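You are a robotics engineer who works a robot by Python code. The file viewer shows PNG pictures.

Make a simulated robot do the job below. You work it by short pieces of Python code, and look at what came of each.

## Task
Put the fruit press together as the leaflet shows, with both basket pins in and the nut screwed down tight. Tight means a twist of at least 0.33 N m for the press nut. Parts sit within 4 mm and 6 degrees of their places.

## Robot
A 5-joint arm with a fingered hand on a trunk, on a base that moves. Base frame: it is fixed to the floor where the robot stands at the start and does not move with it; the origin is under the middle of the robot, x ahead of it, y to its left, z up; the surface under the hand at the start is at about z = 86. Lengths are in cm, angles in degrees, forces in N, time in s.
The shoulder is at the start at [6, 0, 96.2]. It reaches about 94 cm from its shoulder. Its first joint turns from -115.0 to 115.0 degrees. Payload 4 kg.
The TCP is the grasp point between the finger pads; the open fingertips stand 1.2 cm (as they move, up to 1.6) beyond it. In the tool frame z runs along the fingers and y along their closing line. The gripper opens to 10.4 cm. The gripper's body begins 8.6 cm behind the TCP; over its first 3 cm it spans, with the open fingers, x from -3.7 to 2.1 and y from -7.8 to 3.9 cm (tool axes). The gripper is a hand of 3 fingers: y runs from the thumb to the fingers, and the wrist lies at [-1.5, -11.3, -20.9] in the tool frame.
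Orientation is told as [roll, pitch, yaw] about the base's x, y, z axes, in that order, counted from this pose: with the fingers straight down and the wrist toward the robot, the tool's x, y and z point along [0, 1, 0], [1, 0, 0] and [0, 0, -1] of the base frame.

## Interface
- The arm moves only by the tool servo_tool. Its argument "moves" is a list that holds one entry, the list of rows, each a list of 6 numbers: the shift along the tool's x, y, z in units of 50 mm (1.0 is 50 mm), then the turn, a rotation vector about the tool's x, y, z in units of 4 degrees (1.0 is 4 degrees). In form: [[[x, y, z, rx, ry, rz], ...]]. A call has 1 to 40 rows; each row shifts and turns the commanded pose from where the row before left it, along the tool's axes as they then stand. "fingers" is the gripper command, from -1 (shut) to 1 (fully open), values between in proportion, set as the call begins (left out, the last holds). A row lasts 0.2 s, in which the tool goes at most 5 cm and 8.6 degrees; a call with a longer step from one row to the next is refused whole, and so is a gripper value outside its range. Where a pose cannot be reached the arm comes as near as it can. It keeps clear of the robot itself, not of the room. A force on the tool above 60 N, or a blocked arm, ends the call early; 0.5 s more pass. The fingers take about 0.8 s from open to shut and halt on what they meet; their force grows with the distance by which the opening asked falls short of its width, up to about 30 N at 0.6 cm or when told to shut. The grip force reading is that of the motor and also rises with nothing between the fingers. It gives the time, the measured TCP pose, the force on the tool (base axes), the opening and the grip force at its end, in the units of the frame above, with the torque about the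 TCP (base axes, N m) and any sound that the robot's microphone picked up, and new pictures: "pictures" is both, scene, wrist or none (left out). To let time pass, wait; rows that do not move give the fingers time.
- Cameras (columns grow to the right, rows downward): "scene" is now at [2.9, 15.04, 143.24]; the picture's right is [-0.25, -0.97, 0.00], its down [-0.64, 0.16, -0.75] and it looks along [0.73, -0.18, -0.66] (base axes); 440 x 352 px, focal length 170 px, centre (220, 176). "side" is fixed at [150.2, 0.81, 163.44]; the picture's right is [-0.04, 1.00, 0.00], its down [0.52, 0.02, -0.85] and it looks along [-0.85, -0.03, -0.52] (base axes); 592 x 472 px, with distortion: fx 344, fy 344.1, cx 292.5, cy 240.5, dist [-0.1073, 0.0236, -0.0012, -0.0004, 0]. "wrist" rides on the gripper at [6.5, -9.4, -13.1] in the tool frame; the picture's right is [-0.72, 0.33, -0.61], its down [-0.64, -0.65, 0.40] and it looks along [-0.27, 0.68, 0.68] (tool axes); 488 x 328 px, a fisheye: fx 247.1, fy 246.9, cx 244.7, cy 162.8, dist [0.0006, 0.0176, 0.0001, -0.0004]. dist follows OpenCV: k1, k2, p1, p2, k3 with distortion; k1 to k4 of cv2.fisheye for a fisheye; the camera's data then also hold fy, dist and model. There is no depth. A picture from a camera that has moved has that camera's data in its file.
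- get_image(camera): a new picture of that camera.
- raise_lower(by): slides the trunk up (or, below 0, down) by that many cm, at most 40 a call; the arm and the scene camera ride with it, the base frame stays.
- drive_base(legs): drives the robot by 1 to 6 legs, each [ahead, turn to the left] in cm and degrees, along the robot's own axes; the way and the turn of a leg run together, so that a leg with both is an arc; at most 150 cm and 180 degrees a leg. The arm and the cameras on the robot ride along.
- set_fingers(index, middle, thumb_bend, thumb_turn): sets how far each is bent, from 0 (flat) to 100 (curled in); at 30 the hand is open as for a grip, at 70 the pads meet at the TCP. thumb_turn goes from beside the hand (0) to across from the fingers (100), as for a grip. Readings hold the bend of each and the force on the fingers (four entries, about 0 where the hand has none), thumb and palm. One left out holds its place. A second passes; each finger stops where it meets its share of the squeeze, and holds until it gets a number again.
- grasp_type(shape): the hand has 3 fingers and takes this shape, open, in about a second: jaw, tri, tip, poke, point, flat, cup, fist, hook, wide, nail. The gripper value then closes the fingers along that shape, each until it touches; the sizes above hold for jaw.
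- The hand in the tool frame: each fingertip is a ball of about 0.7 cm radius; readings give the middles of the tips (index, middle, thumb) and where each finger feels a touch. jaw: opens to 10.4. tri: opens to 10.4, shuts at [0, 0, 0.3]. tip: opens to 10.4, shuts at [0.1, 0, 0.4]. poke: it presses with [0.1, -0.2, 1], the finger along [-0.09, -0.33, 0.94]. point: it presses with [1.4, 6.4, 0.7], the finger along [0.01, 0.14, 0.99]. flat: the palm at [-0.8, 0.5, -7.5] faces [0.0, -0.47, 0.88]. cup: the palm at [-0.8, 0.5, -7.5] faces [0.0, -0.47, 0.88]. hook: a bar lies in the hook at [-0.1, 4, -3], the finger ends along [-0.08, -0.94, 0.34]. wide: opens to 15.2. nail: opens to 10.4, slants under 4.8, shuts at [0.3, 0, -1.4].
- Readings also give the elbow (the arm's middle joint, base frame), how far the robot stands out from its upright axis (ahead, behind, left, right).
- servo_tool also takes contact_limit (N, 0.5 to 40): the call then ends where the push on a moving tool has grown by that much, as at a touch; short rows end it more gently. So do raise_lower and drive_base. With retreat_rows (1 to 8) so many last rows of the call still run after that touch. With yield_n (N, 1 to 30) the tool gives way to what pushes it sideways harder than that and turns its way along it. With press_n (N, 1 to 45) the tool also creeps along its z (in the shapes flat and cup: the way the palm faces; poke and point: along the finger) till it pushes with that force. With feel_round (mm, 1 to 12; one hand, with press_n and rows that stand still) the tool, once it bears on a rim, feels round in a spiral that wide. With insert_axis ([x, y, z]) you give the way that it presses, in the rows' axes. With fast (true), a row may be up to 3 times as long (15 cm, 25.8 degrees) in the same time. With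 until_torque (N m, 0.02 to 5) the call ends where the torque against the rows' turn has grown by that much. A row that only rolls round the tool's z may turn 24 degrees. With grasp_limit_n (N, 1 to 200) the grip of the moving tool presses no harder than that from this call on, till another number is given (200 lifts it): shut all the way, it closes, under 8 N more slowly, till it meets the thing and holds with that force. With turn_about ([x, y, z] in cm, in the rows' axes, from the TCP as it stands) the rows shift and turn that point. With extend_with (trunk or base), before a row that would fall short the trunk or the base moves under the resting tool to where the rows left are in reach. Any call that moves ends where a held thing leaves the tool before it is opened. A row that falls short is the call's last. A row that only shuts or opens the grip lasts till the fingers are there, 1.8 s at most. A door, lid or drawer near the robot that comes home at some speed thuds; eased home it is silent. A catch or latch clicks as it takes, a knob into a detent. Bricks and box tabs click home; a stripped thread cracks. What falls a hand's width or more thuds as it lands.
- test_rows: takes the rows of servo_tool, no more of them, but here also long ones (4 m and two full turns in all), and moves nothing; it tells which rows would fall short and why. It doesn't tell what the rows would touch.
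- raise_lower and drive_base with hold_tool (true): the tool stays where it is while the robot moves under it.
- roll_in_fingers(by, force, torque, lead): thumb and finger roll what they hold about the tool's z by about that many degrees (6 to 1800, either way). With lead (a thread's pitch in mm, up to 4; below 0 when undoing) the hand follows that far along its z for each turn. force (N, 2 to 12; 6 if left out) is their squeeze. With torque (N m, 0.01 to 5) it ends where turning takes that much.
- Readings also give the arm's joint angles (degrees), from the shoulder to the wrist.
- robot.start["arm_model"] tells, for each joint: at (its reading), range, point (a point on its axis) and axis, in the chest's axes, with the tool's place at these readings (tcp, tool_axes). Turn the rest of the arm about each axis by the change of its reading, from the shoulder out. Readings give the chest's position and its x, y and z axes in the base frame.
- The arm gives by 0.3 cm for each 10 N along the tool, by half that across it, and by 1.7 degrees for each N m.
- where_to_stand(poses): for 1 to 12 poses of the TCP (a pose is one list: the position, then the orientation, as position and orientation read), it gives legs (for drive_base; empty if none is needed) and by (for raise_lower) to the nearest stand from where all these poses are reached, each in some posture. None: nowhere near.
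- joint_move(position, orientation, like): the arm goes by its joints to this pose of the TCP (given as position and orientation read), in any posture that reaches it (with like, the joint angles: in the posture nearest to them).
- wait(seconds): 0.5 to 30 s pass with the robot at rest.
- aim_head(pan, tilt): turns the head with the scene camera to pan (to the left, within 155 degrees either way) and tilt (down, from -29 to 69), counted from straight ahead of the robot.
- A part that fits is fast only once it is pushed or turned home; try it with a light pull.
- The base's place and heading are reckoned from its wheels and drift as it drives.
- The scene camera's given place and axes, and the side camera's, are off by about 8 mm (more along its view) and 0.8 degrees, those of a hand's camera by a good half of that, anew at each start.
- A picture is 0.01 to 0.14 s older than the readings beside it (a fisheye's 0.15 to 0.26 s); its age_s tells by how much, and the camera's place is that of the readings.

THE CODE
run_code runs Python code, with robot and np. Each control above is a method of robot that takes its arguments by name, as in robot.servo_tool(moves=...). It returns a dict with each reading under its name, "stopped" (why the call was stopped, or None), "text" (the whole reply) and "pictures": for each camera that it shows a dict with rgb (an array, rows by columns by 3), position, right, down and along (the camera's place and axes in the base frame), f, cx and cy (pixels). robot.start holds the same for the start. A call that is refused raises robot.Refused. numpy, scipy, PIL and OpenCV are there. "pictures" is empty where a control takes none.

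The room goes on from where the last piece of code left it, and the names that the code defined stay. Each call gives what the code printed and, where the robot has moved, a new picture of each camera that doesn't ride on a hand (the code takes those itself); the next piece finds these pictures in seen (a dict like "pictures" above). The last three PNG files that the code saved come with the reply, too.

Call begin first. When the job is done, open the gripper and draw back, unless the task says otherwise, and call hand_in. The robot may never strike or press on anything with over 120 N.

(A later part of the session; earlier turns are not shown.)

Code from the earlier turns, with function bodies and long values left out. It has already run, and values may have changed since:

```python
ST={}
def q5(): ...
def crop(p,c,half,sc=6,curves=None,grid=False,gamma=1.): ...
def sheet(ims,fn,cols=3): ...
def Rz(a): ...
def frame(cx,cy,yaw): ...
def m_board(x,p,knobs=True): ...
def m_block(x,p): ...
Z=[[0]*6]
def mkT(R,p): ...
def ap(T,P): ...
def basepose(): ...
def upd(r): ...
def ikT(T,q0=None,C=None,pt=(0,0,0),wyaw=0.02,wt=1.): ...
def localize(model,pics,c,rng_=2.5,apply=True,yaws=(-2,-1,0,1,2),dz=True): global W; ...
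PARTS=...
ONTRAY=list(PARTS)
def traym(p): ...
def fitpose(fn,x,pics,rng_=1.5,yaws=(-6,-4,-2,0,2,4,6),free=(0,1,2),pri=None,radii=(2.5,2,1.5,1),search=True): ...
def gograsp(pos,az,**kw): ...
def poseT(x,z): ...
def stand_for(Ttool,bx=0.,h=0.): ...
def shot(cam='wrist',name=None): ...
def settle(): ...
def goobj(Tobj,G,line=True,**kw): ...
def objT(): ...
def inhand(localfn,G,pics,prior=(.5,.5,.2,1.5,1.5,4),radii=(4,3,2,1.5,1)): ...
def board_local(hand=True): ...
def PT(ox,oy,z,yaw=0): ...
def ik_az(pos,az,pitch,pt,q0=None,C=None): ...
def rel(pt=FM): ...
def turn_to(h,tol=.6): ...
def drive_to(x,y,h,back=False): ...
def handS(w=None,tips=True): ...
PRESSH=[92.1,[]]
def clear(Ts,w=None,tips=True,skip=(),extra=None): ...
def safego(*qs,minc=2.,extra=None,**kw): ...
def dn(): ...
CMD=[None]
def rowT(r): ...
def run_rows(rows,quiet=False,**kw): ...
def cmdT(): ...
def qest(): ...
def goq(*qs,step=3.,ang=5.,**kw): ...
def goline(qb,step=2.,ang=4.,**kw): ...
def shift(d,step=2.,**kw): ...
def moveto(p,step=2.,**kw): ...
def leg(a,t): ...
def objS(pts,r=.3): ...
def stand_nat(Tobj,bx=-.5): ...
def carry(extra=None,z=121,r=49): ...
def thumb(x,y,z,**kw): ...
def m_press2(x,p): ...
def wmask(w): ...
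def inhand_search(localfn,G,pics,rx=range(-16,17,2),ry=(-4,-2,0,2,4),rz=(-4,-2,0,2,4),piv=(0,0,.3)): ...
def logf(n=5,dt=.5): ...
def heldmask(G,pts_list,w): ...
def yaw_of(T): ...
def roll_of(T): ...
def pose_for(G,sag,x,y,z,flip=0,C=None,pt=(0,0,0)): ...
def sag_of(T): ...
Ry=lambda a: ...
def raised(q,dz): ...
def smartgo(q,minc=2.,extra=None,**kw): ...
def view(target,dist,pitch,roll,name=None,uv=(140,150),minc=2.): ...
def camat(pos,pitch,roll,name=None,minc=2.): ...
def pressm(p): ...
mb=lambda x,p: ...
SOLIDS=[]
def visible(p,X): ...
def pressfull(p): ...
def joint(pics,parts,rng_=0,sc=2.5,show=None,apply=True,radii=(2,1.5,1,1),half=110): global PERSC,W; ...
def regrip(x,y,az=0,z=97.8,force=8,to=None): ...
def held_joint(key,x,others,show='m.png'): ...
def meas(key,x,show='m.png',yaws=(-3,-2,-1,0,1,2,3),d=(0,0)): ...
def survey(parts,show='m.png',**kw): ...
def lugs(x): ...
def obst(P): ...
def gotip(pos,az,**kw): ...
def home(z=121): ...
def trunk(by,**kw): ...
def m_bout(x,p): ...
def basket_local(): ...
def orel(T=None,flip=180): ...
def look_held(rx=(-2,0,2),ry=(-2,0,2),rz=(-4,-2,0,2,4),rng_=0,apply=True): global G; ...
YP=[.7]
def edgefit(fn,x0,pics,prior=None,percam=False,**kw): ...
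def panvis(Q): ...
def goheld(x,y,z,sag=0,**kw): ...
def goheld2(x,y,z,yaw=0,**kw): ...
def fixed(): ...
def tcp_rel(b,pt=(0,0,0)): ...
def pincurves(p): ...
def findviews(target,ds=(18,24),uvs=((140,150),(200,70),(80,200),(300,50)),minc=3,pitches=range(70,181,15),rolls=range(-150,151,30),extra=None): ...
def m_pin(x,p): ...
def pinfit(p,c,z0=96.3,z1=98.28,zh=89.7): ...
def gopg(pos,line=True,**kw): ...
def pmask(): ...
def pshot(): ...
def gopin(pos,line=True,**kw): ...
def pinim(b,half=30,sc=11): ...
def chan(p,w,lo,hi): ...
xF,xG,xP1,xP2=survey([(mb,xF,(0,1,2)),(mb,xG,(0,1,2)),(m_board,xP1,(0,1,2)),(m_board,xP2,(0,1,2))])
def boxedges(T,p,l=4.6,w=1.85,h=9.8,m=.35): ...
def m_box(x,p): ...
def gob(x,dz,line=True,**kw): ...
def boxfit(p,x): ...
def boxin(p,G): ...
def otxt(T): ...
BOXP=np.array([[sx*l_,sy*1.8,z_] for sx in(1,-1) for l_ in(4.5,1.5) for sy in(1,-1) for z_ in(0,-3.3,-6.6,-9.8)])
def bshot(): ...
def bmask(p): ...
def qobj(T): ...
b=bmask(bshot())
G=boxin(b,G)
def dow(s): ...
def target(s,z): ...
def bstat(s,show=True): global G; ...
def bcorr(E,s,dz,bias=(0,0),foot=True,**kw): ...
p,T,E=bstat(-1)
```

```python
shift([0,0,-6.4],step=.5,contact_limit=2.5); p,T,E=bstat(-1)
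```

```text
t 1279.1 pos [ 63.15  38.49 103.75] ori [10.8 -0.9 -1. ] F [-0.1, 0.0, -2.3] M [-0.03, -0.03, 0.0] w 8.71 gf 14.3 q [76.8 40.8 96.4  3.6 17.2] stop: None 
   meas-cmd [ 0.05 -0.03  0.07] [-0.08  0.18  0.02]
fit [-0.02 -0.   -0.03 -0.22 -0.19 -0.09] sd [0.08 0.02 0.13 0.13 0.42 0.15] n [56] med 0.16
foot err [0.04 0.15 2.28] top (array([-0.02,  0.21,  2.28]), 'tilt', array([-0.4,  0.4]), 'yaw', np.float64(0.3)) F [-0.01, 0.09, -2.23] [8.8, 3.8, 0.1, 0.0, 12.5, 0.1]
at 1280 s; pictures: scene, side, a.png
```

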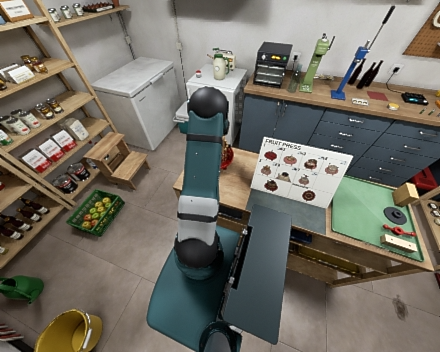

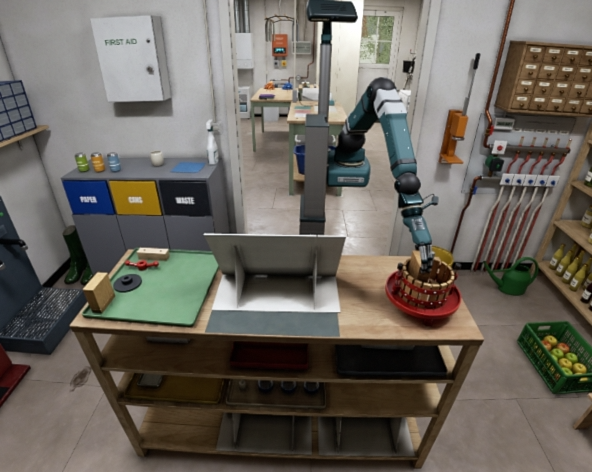

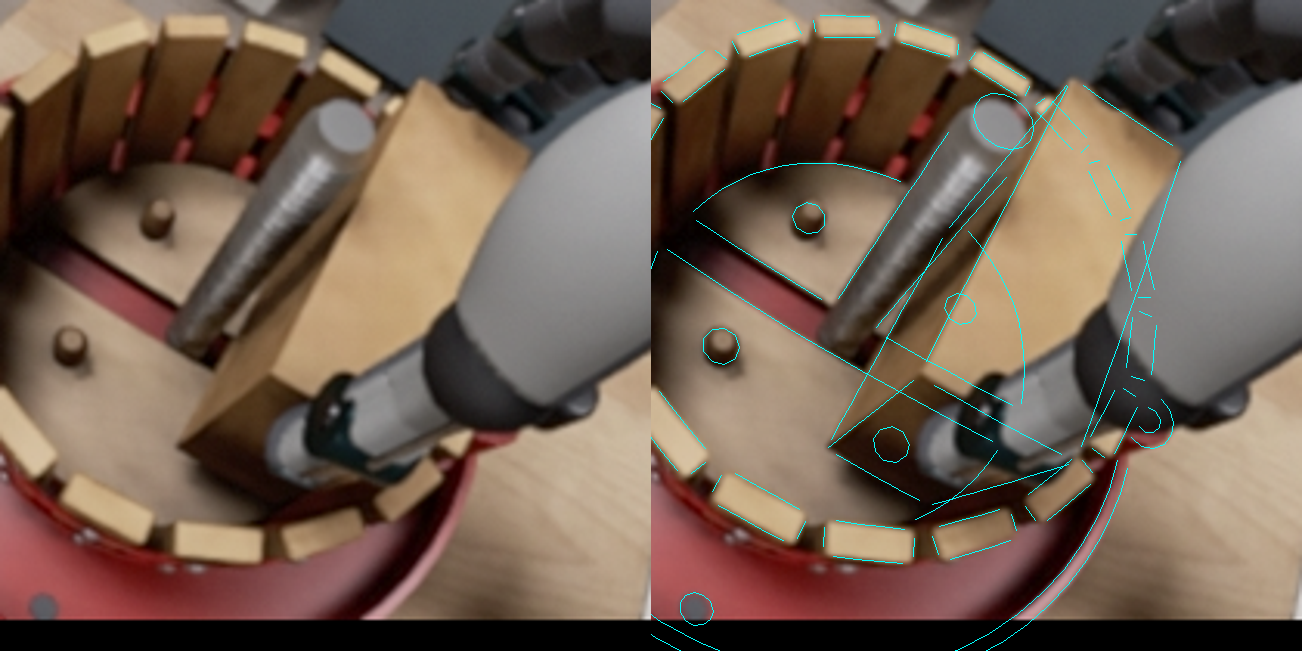

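```python
bcorr(E,-1,-1.2,bias=(0,-.02),step=.15,contact_limit=4); p,T,E=bstat(-1)
if not ST['stopped'] and ST['mean force'][2]<0:
    shift([0,0,-E[2,3]-.1],step=.12,contact_limit=5); p,T,E=bstat(-1)
```

```text
t 1282.4 pos [ 62.9   38.41 102.59] ori [10.7 -0.9 -1.1] F [0.2, 0.2, -1.6] M [0.03, -0.02, -0.02] w 8.7 gf 14.0 q [77.  42.1 96.5  2.2 17.1] stop: None 
   meas-cmd [ 0.01 -0.06  0.11] [-0.18  0.18  0.05]
fit [ 0.01  0.03 -0.09  0.26 -0.25 -0.37] sd [0.08 0.02 0.14 0.13 0.42 0.14] n [58] med 0.23
foot err [ 0.07 -0.01  0.94] top (array([-0.04,  0.03,  0.94]), 'tilt', array([-0.6,  0.2]), 'yaw', np.float64(-0.2)) F [-0.15, -0.01, -2.32] [8.5, 3.8, 0.0, 0.1, 12.5, 0.0]
t 1285.0 pos [ 63.07  38.48 101.61] ori [10.7 -0.9 -1.2] F [-0.1, 0.0, -0.4] M [0.0, -0.03, 0.01] w 8.62 gf 14.1 q [77.  43.2 96.4  1.1 17.1] stop: None 
   meas-cmd [0.08 0.05 0.17] [-0.17  0.18  0.06]
fit [-0.01 -0.09 -0.1   0.07 -0.29  0.57] sd [0.08 0.02 0.13 0.12 0.41 0.13] n [58] med 0.17
foot err [ 0.13 -0.06 -0.09] top (array([-0.03, -0.02, -0.09]), 'tilt', array([-0.9,  0.2]), 'yaw', np.float64(0.5)) F [-0.37, 0.1, -0.09] [8.8, 3.6, 0.1, 0.1, 12.4, 0.0]
at 1286 s; pictures: scene, side, a.png
```

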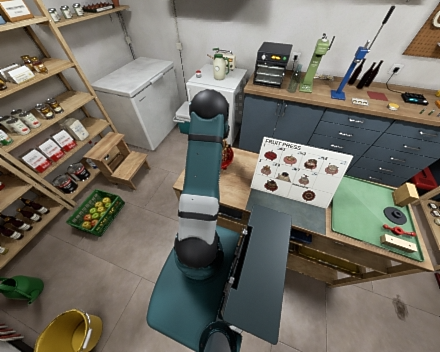

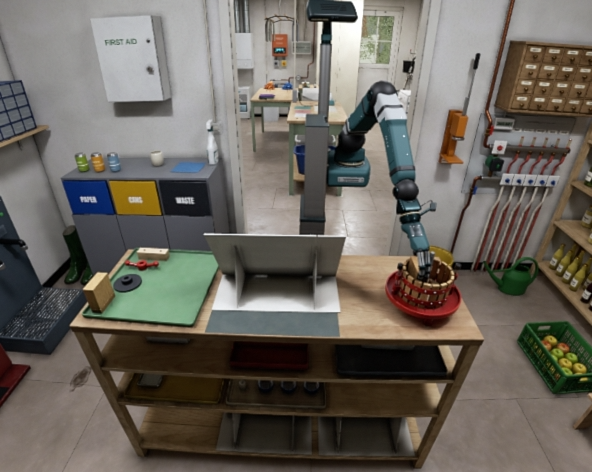

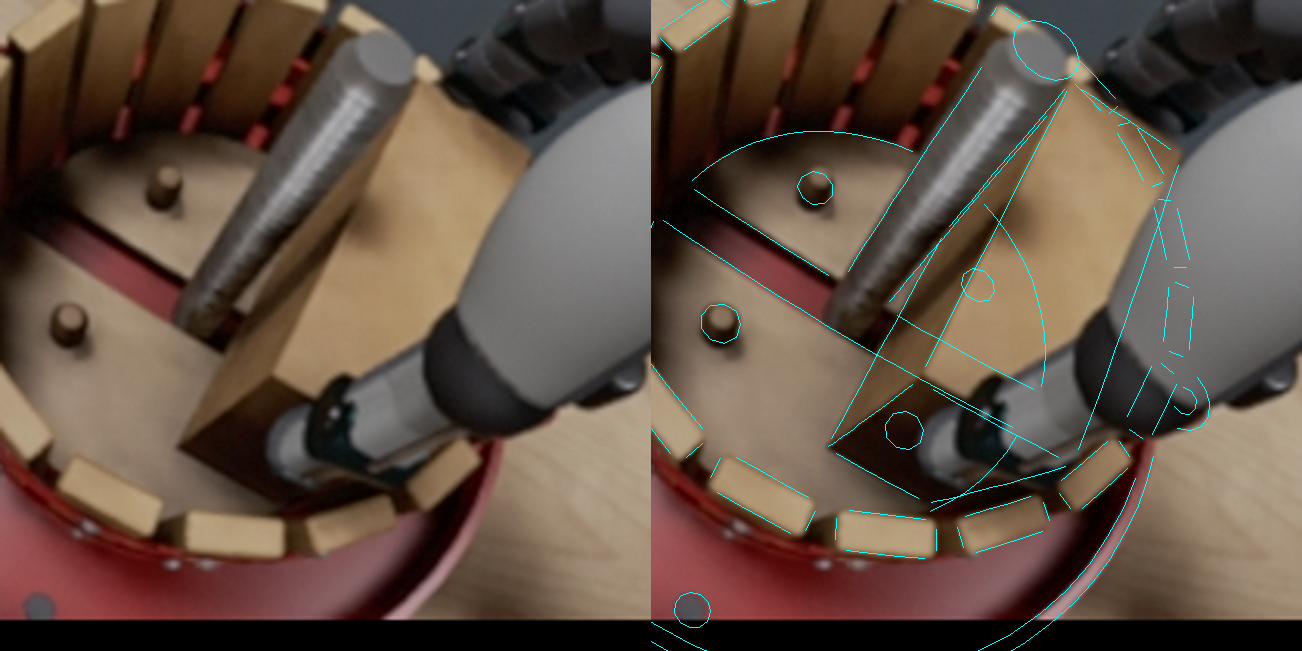

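```python
shift([0,0,-.2],step=.05,contact_limit=4); settle(); print(ST['mean force'])
shift([0,0,.12],quiet=True,step=.1)
upd(robot.servo_tool(moves=[Z*6],fingers=.36)); print(ST['grip_width'],ST['finger forces'],ST['contact_force'])
shift([0,0,3],step=.6,contact_limit=3); 
shift([0,0,9],quiet=True)
upd(robot.grasp_type(shape='jaw')); CMD[0]=None
BLK={}
def m_top(x,p): return m_block(x,p)
xB1=np.r_[target(-1,102)[:2,3],-1.1,102.0,4.5,1.8]; BLK['B1']=xB1
def boxsolid(k):
    def f(Q):
        x=BLK[k]; L=(Q-[x[0],x[1],0])@Rz(x[2]); return (abs(L[...,0])<4.5)&(abs(L[...,1])<1.8)&(L[...,2]<x[3]-.05)
    return f
SOLIDS.append(boxsolid('B1')); PRESSH[1].append((6.9,102.1))
YP[0]=.5
xF,xG,xP1,xP2,xB1=survey([(mb,xF,(0,1,2)),(mb,xG,(0,1,2)),(m_board,xP1,(0,1,2)),(m_board,xP2,(0,1,2)),(m_top,xB1,(0,1,2,3))]); print(xB1); BLK['B1']=xB1
```

```text
NEW stopped in row 5 the force on the tool changed by as much as was asked; the commanded pose now lies on the row's line, as far along as the tool got
t 1287.2 pos [ 63.05  38.46 101.6 ] ori [10.7 -0.9 -1.1] F [0.5, 0.4, -0.8] M [-0.01, -0.03, 0.03] w 8.63 gf 14.6 q [77.  43.2 96.3  1.2 17.1] stop: stopped in row 5: the force on the tool changed by as much as was asked; the commanded pose now lies on the row's line, as far along as the tool got 
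[-0.4, -0.69, 0.08]
9.71 [0.0, 0.0, 0.1, 0.0, 0.0, 0.0] [0.1, 1.3, -0.4]
t 1292.0 pos [ 62.97  38.43 104.72] ori [10.7 -0.9 -1.1] F [-0.4, 0.2, 0.0] M [-0.01, 0.0, -0.04] w 9.71 gf 0.1 q [77.  39.7 96.6  4.5 17.1] stop: None 
   meas-cmd [-0.08 -0.01  0.  ] [-0.   -0.   -0.13]
percam [[-0.04, 0.05, -0.08, -0.09, 0.05, -0.04], [0.01, 0.01, 0.1, -0.28, 0.16, -0.16], [0.02, -0.04, -0.01, 0.05, -0.13, -0.04]] med 0.21
world [-0.03 -0.02  0.04  0.  ] base [ 0.78 16.25 89.13]
  rel [-0.04  0.03] -0.2
  rel [0.02 0.15] 179.5
  rel [ 0.03 -0.19] 0.31
  rel [0.03 0.09] 178.64
  rel [ 0.03 -3.23] -2.0
[ 63.    38.19  -0.78 102.37   4.5    1.8 ]
at 1305 s; pictures: scene, side, m.png, m2.png
```

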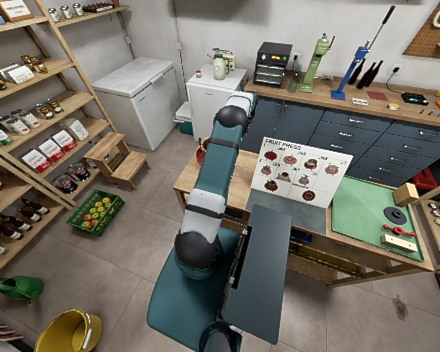

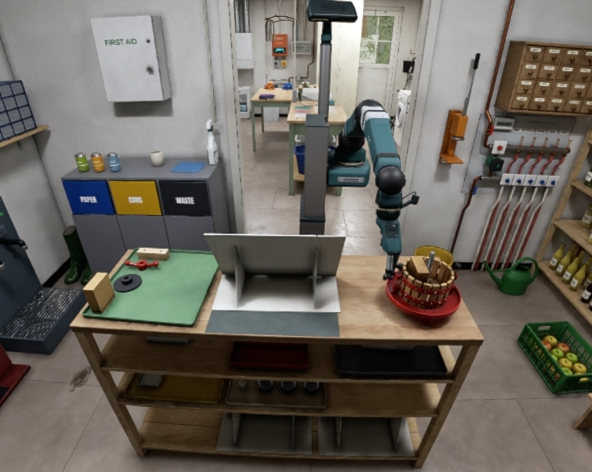

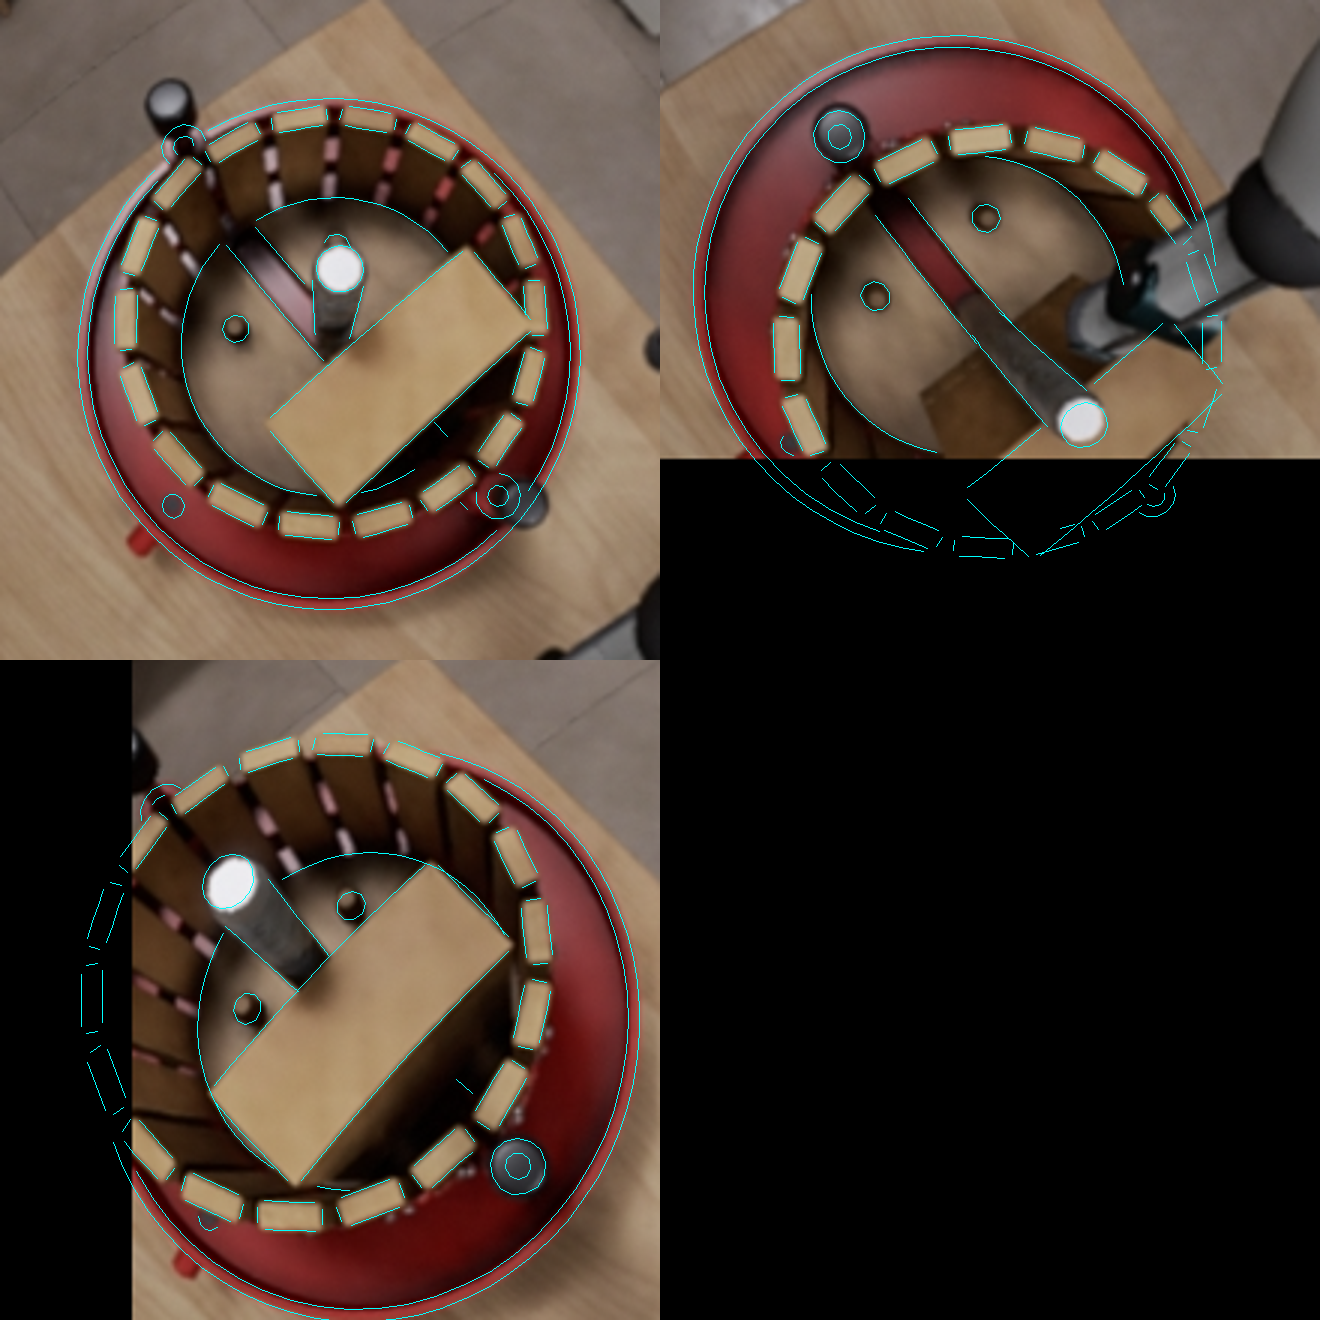

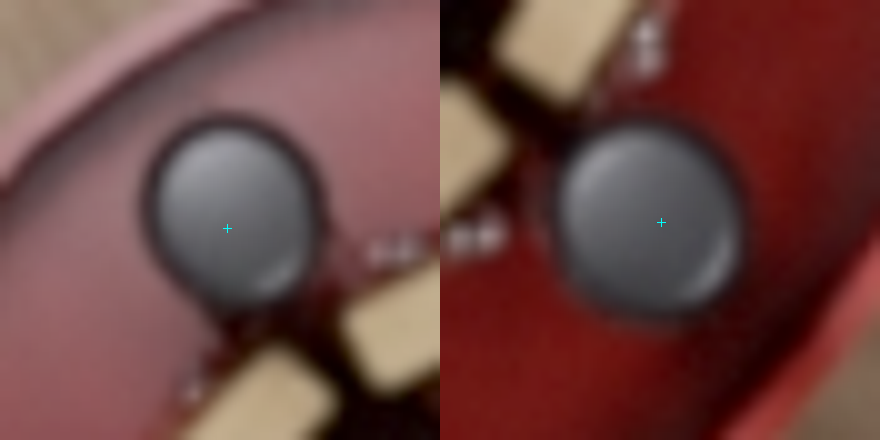

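```python
home()
drive_to(0,-47.5,0,back=True)
upd(robot.aim_head(pan=-10,tilt=50))
a=view((60,-55,88),39,165,0,'t1'); b=view((60,-62,90),34,155,20,'t2')
localize(traym,[a,b],(55,-60),rng_=3.5)
sheet([crop(p,(244,164),(244,164),2,curves=traym(p)) for p in(a,b)],'a.png',1)
```

```text
base [ -1.17 -46.1   -0.87] t 1323.0
fit [-1.25  0.81 -0.46 -0.22] sd [0.05 0.05 0.08 0.04] n [151, 152] med 0.28
base now [ -0.03 -47.34  -0.31]
at 1332 s; pictures: scene, side, a.png
```

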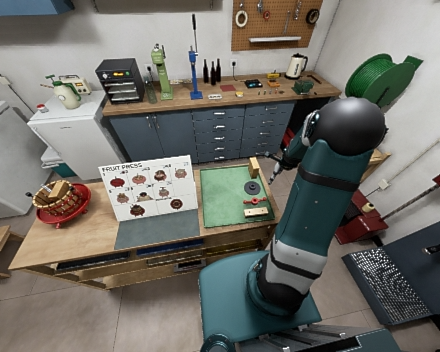

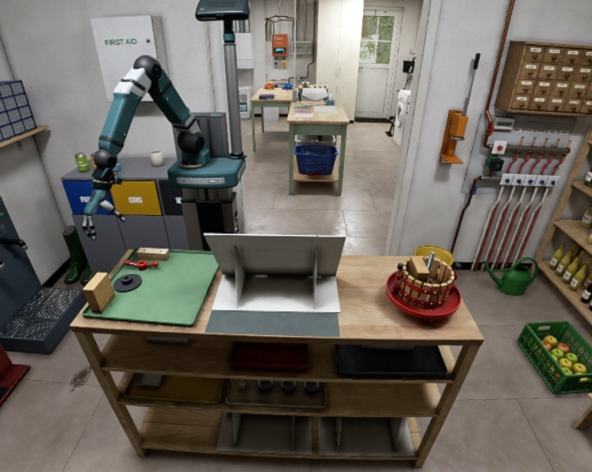

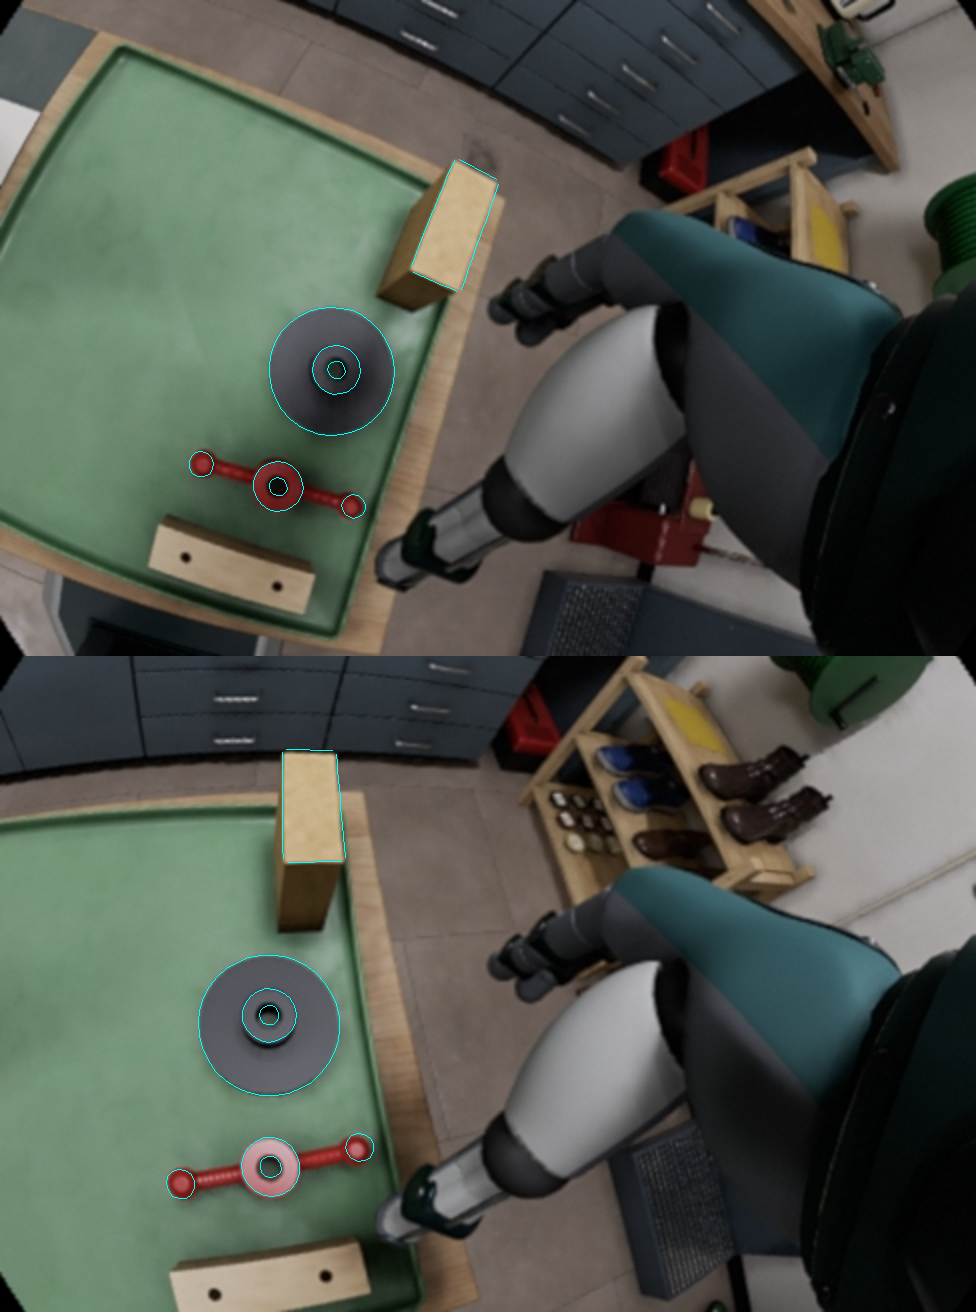

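```python
upd(robot.grasp_type(shape='wide')); CMD[0]=None
upd(robot.servo_tool(moves=[Z*5],fingers=.5))
xR=PARTS['R'][1]; pics=[]
gob(xR,14,line=False,quiet=True); pics.append(bshot())
gob(xR,4,quiet=True); pics.append(bshot())
x=edgefit(m_box,list(xR[:4])+[4.5,1.8,86.6],pics+[a,b],radii=(4,3,2,1.5),prior=[1,1,3,.3,.2,.2,.1],percam=True)
sheet([crop(p,(x[0],x[1],93),95,3.4,curves=m_box(x,p)) for p in pics],'b.png',2)
x[4:6]=4.5,1.8
x=boxfit(pics[1],x); x[6]=x[3]-9.8
gob(x,-.8,step=1,contact_limit=4); p=bshot(); x=boxfit(p,x)
print('block top centre in tool',ap(np.linalg.inv(p['tcp']),(x[0],x[1],x[3]-1.05)))
sheet([crop(p,(x[0],x[1],94),110,3,curves=m_box(x,p))],'a.png',2)
```

```text
fit [ 68.86 -64.99  -2.58  96.52   4.47   1.77  86.59] sd [0.05 0.04 0.11 0.07 0.02 0.01 0.09] n [103, 98, 105, 105] med 0.21
fit [ 69.01 -65.05  -2.59  96.45   4.5    1.8   86.59] sd [0.01 0.02 0.16 0.03 0.   0.   0.  ] n [98] med 0.19
t 1344.3 pos [ 68.86 -64.96  96.  ] ori [-10.6   0.   -2.7] F [0.1, -0.1, 0.4] M [-0.02, -0.01, -0.01] w 11.43 gf 0.1 q [ 15.8  50.9  91.3  -0.5 -16.9] stop: None 
   meas-cmd [-0.16 -0.17  0.09] [-0.23  0.01 -0.12]
fit [ 68.8  -64.92  -2.78  96.59   4.5    1.8   86.65] sd [0.02 0.01 0.15 0.03 0.   0.   0.  ] n [65] med 0.19
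block top centre in tool [-0.12 -0.13  0.49]
at 1345 s; pictures: scene, side, b.png, a.png
```

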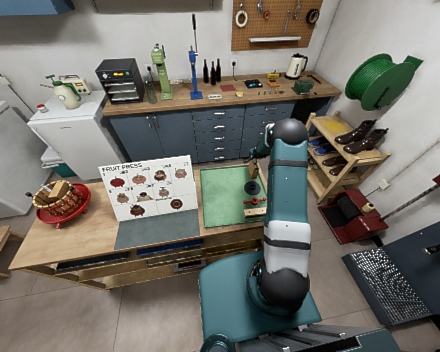

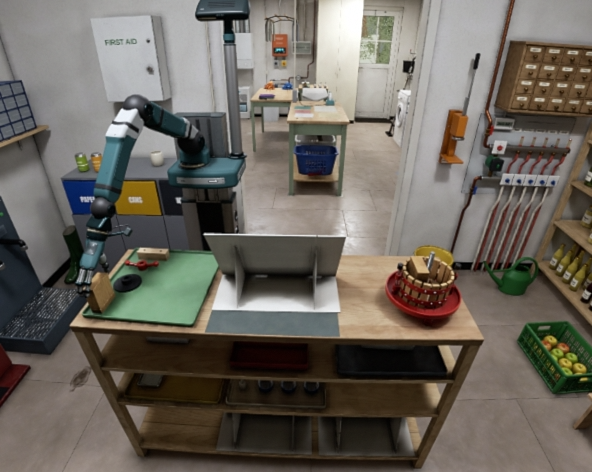

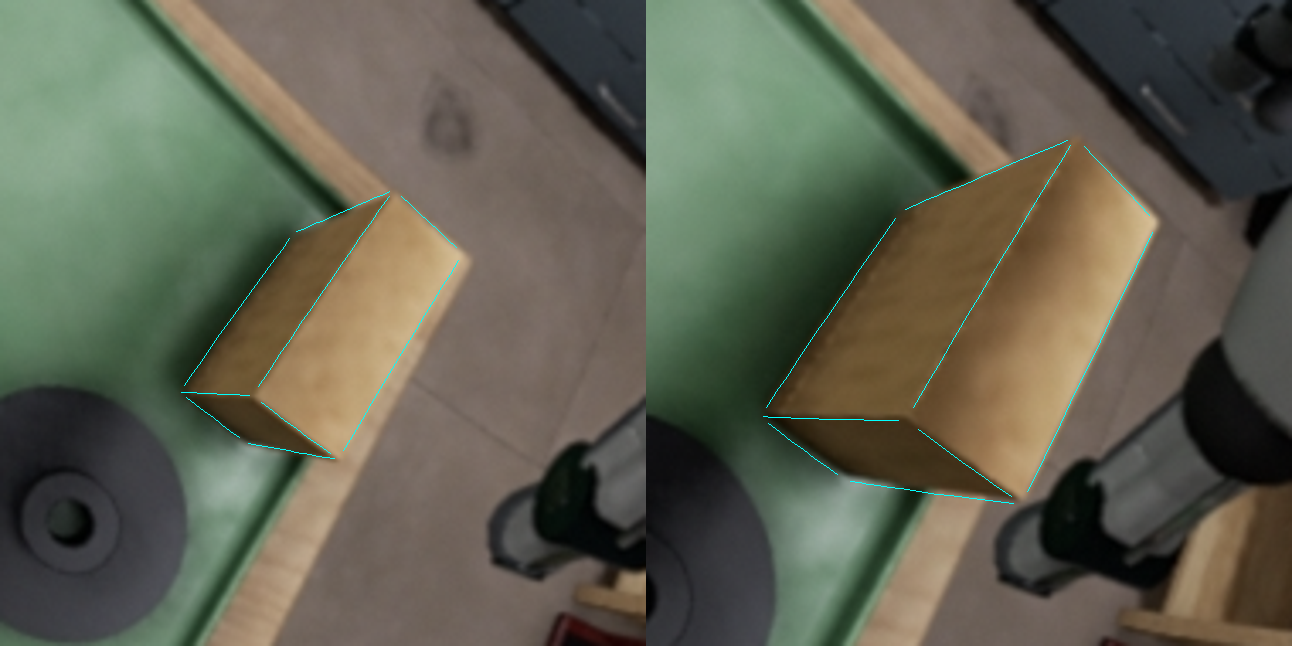

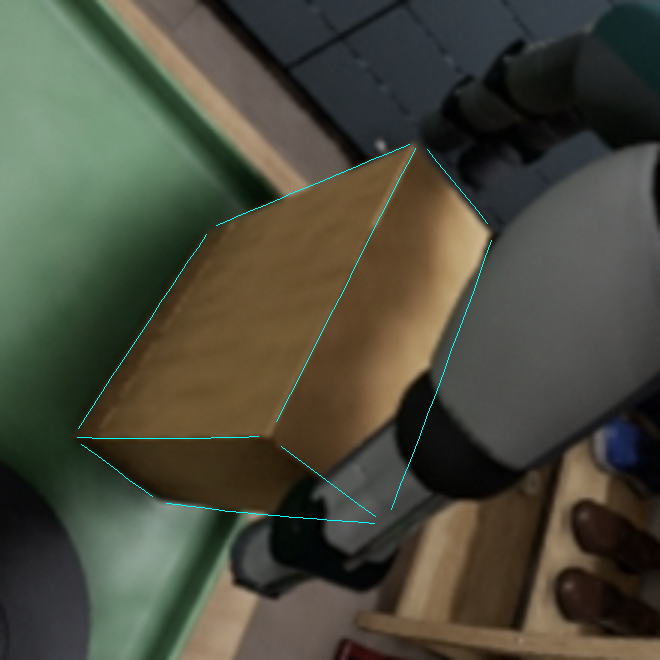

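```python
shift([-.1,0,-.2],quiet=True)
r=upd(robot.servo_tool(moves=[Z*8],fingers=-1,grasp_limit_n=14)); logf(2)
p=bshot(); x=boxfit(p,x); G=np.linalg.inv(p['tcp'])@poseT(x,x[3]); print(G[:3,3])
assert min(ST['finger forces'][:2])>1.5
shift([0,0,1.2],step=.3); logf(2)
p2=bshot(); G=boxin(p2,G); print(otxt(p2['tcp']@G),G[:3,3])
sheet([crop(p,(x[0],x[1],94),110,3,curves=m_box(x,p)),crop(p2,(x[0],x[1],95),110,3,curves=boxedges(p2['tcp']@G,p2,4.5,1.8,9.8))],'a.png',2)
```

```text
1348.5 8.5 13.6 [9.5, 4.6] 14.1 [[0.61, 4.98, 0.34], [-1.1, 4.97, 0.38], [-0.04, -5.01, 0.31]] [37.0, 37.0, 37.0, 98.0] [0.5, -0.6, -0.5] [-0.02, -0.02, 0.01]
1349.0 8.5 14.2 [9.5, 4.7] 14.2 [[0.61, 4.98, 0.34], [-1.1, 4.97, 0.38], [-0.04, -5.01, 0.31]] [37.0, 37.0, 37.0, 98.0] [-0.9, 0.0, -0.3] [-0.05, -0.03, -0.03]
fit [ 68.97 -65.02  -2.39  96.67   4.5    1.8   86.65] sd [0.02 0.02 0.18 0.03 0.   0.   0.  ] n [60] med 0.26
[-0.37  0.04 -0.89]
t 1350.6 pos [ 68.89 -64.84  96.92] ori [-10.6   0.   -2.7] F [0.3, 0.2, -1.6] M [0.01, 0.02, 0.04] w 8.5 gf 14.2 q [ 15.7  49.6  92.1   0.  -16.9] stop: None 
   meas-cmd [-0.03 -0.05  0.01] [-0.23  0.01 -0.09]
1351.1 8.5 14.0 [9.5, 4.7] 14.2 [[0.61, 4.98, 0.34], [-1.1, 4.97, 0.38], [-0.04, -5.01, 0.31]] [37.0, 37.0, 37.0, 98.0] [-0.6, 0.4, -2.8] [0.0, -0.02, 0.01]
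1351.6 8.5 13.9 [9.4, 4.6] 14.3 [[0.61, 4.98, 0.34], [-1.1, 4.97, 0.38], [-0.04, -5.01, 0.31]] [37.0, 37.0, 37.0, 98.0] [0.7, -0.7, -2.6] [0.0, 0.0, -0.04]
fit [-0.01 -0.11 -0.19  1.66  0.07 -0.38] sd [0.05 0.05 0.08 0.17 0.25 0.18] n [60] med 0.18
(array([ 68.87, -65.04,  97.62]), 'tilt', array([-0. , -1.7]), 'yaw', np.float64(-2.8)) [-0.44  0.04 -0.69]
at 1352 s; pictures: scene, side, a.png
```

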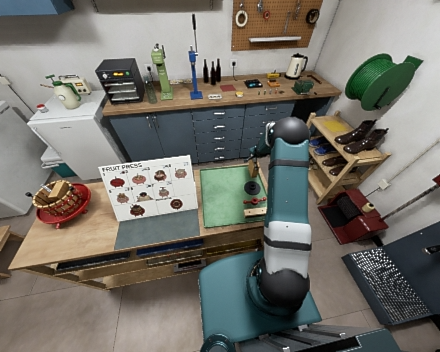

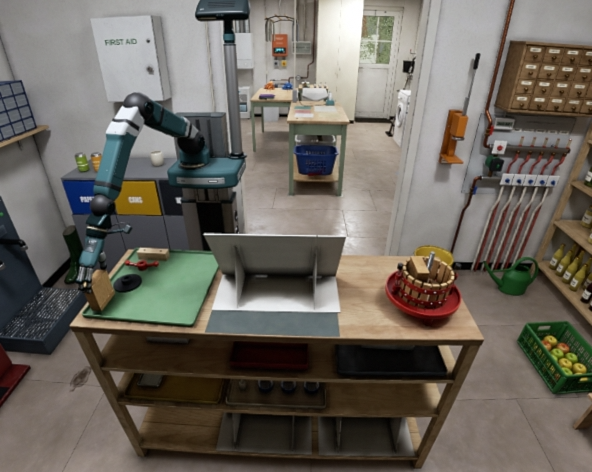

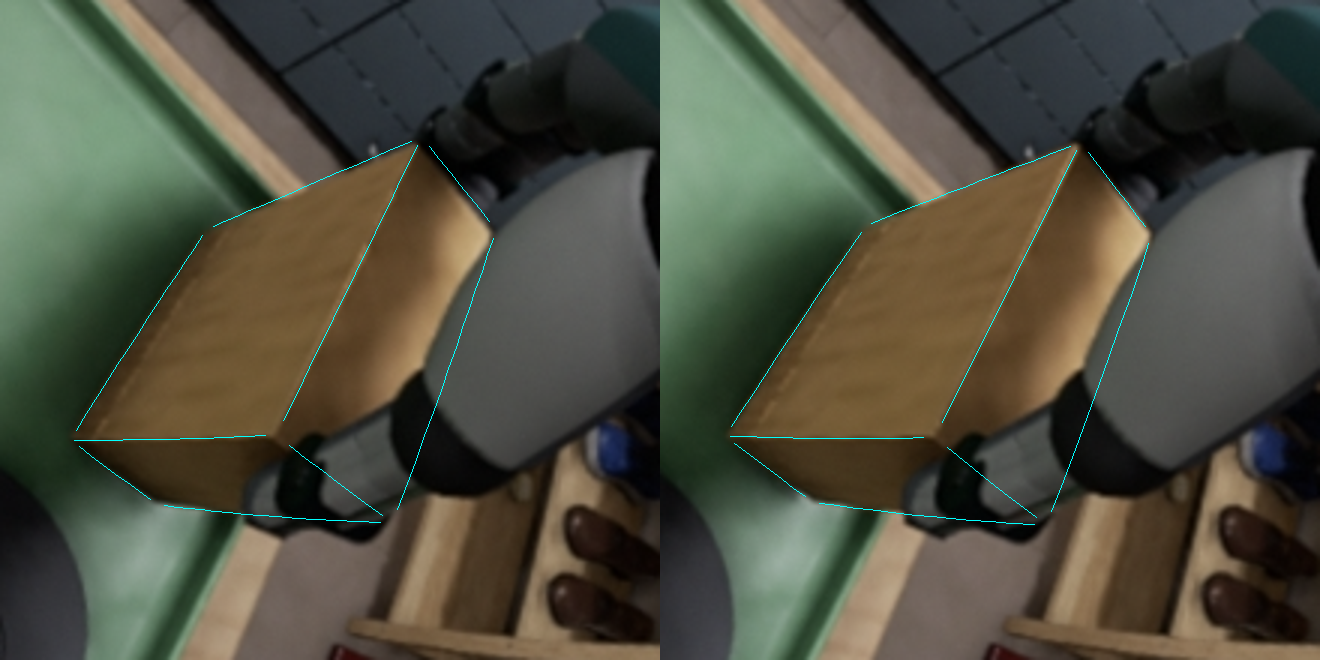

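```python
ONTRAY.remove('R')
shift([0,0,3],step=.7,quiet=True); shift([-3,2,14],step=1.5,quiet=True); logf(1)
carry(extra=objS(BOXP),z=122); logf(1)
p=bshot(); G=boxin(p,G); print(otxt(p['tcp']@G))
st=stand_for(target(1,102)@np.linalg.inv(G),0.3,90); print(st,q5(),otxt(target(1,102)))
drive_to(0.3,36,90); upd(robot.aim_head(pan=-100,tilt=52)); logf(1)
q,e=ikT(PT(-6,6,122)@np.linalg.inv(G),[85,10,110,20,-17]); print(q,e)
qa=qest(); qa[0]=q[0]
safego(qa,q,extra=objS(BOXP),quiet=True); a=bshot(); G=boxin(a,G); bmask(a)
safego(qobj(PT(0,-6,121)),extra=objS(BOXP),quiet=True); b=bmask(bshot())
YP[0]=.7
def fixed(): return [(mb,xF,()),(mb,xG,()),(m_board,xP1,()),(m_board,xP2,())]+[(m_top,x,()) for x in BLK.values()]
o=joint([a,b],fixed(),rng_=3,show='m.png'); print(ST['finger forces'])
```

```text
1356.4 8.75 13.6 [8.9, 4.4] 13.5 [[0.67, 4.87, 0.37], [-1.1, 4.97, 0.38], [-0.02, -5.1, 0.32]] [37.0, 37.0, 36.0, 98.0] [-0.1, -0.8, -2.3] [-0.01, 0.02, -0.01]
1360.3 8.81 14.1 [9.0, 4.4] 13.2 [[0.67, 4.87, 0.37], [-1.1, 4.97, 0.38], [0.1, -5.12, 0.3]] [37.0, 37.0, 36.0, 98.0] [-0.1, 0.4, -1.4] [0.01, -0.01, -0.03]
fit [-0.04  0.02 -0.18 -0.1   0.12 -0.14] sd [0.04 0.04 0.07 0.15 0.21 0.17] n [62] med 0.13
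(array([ 49.68, -46.28, 122.56]), 'tilt', array([ 0.6, -1.5]), 'yaw', np.float64(14.3))
(0.3, np.float64(57.77079702150515), 90) [ -1.4  -7.4 128.9  20.3 -16.9] (array([ 62.9,  44.6, 102. ]), 'tilt', array([ 0., -0.]), 'yaw', np.float64(-2.0))
base [ 0.69 36.79 89.49] t 1369.9
1372.4 8.81 14.5 [9.6, 3.5] 12.9 [[0.57, 4.85, 0.49], [-1.13, 4.87, 0.42], [0.0, -5.06, 0.27]] [37.0, 37.0, 36.0, 98.0] [-0.1, 0.4, -1.8] [0.01, 0.01, 0.02]
[ 85.28  13.65 105.66  21.71 -19.22] [ 0.    0.01 18.14]
fit [ 0.02  0.02  0.03  0.21  1.22 -0.3 ] sd [0.05 0.04 0.07 0.17 0.26 0.18] n [61] med 0.17
fit [ 0.69 -1.35 -0.06  0.01] sd [0.05 0.05 0.09 0.04] n [185, 375] med 0.26
base now [ 0.   38.04 89.55]
percam [[-0.12, 0.0, 0.12, 0.01, 0.29, -0.18], [0.08, 0.01, -0.07, -0.02, 0.1, -0.06]] med 0.26
world [ 0.05 -0.07 -0.03  0.04] base [-0.04 38.08 89.58]
  rel [-0.04  0.03] -0.2
  rel [0.02 0.15] 179.5
  rel [ 0.03 -0.19] 0.31
  rel [0.03 0.09] 178.64
  rel [ 0.03 -3.23] -2.0
[9.9, 3.9, 0.0, 0.0, 13.7, 0.0]
at 1381 s; pictures: scene, side, m.png
```

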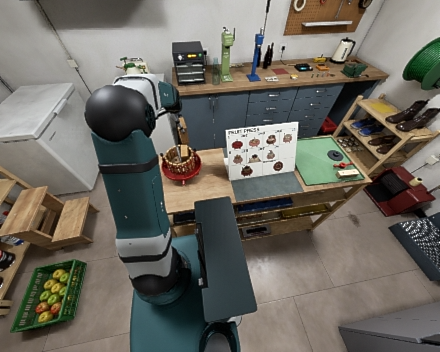

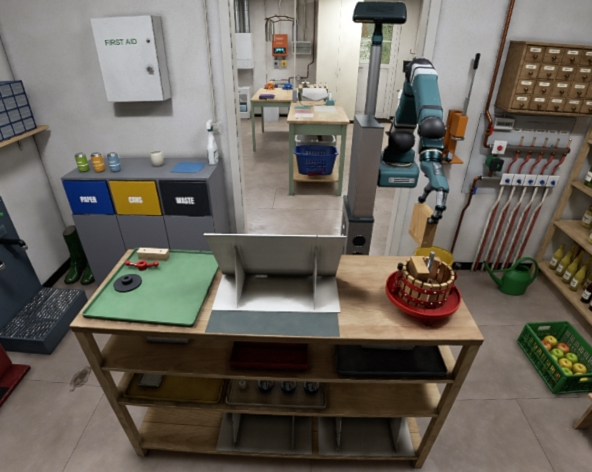

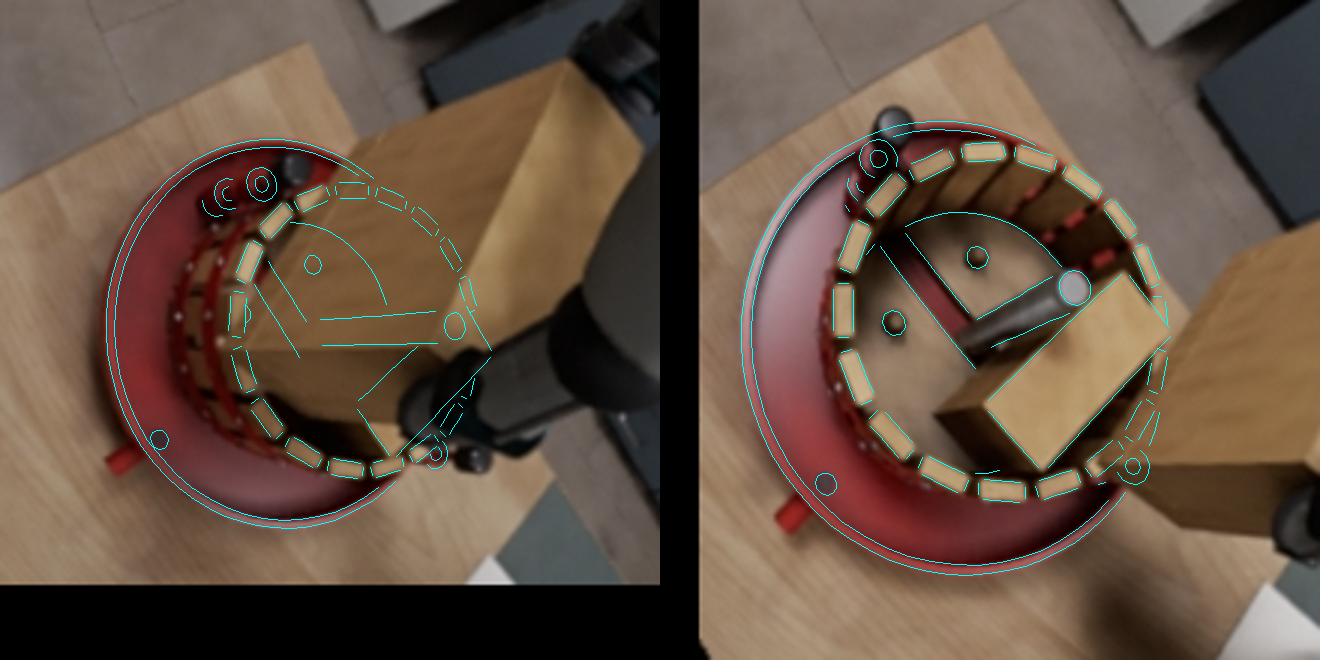

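```python
b['mask']=wmask(ST['grip_width']); G=boxin(b,G)
st=stand_for(target(1,102)@np.linalg.inv(G),0.,75); print(st)
shift([0,0,1.5],quiet=True)
leg(st[1]-basepose()[1]-.3,0); leg(0,-15); print(basepose())
safego(qobj(PT(0,-6,121)),extra=objS(BOXP),quiet=True); a=bshot(); G=boxin(a,G); bmask(a)
safego(qobj(PT(-4,-2,120)),extra=objS(BOXP),quiet=True); b=bmask(bshot())
YP[0]=.7
o=joint([a,b],fixed(),rng_=2,show='m.png'); print(ST['finger forces'])
goline(qobj(target(1,118.3)),quiet=True); YP[0]=.2; p,T,E=bstat(1)
```

```text
fit [-0.01 -0.03 -0.06  0.09 -0.71  0.47] sd [0.05 0.04 0.07 0.18 0.22 0.18] n [61] med 0.14
(0.0, np.float64(58.05477120884214), 75)
[ 0.23 57.89 74.38]
fit [ 0.06  0.    0.06 -0.97  0.23  0.47] sd [0.05 0.04 0.08 0.16 0.23 0.18] n [60] med 0.14
fit [ 0.04 -0.19 -0.06  0.12] sd [0.04 0.04 0.08 0.04] n [464, 359] med 0.26
base now [ 0.17 58.02 74.54]
percam [[-0.03, -0.05, 0.07, -0.07, 0.09, 0.01], [-0.06, 0.08, 0.0, -0.0, 0.01, -0.11]] med 0.25
world [ 0.   -0.03 -0.01  0.08] base [ 0.16 58.04 74.55]
  rel [-0.04  0.03] -0.2
  rel [0.02 0.15] 179.5
  rel [ 0.03 -0.19] 0.31
  rel [0.03 0.09] 178.64
  rel [ 0.03 -3.23] -2.0
[9.7, 3.5, 0.0, 0.0, 13.1, 0.0]
fit [-0.02 -0.03 -0.07  0.82  0.19 -0.48] sd [0.04 0.04 0.07 0.18 0.22 0.17] n [62] med 0.13
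foot err [-0.15  0.11 16.06] top (array([-0.09, -0.  , 16.06]), 'tilt', array([ 0.4, -0.6]), 'yaw', np.float64(-1.0)) F [-0.01, -0.08, -2.24] [9.6, 3.6, 0.0, 0.0, 13.2, 0.1]
at 1389 s; pictures: scene, side, m.png, a.png
```

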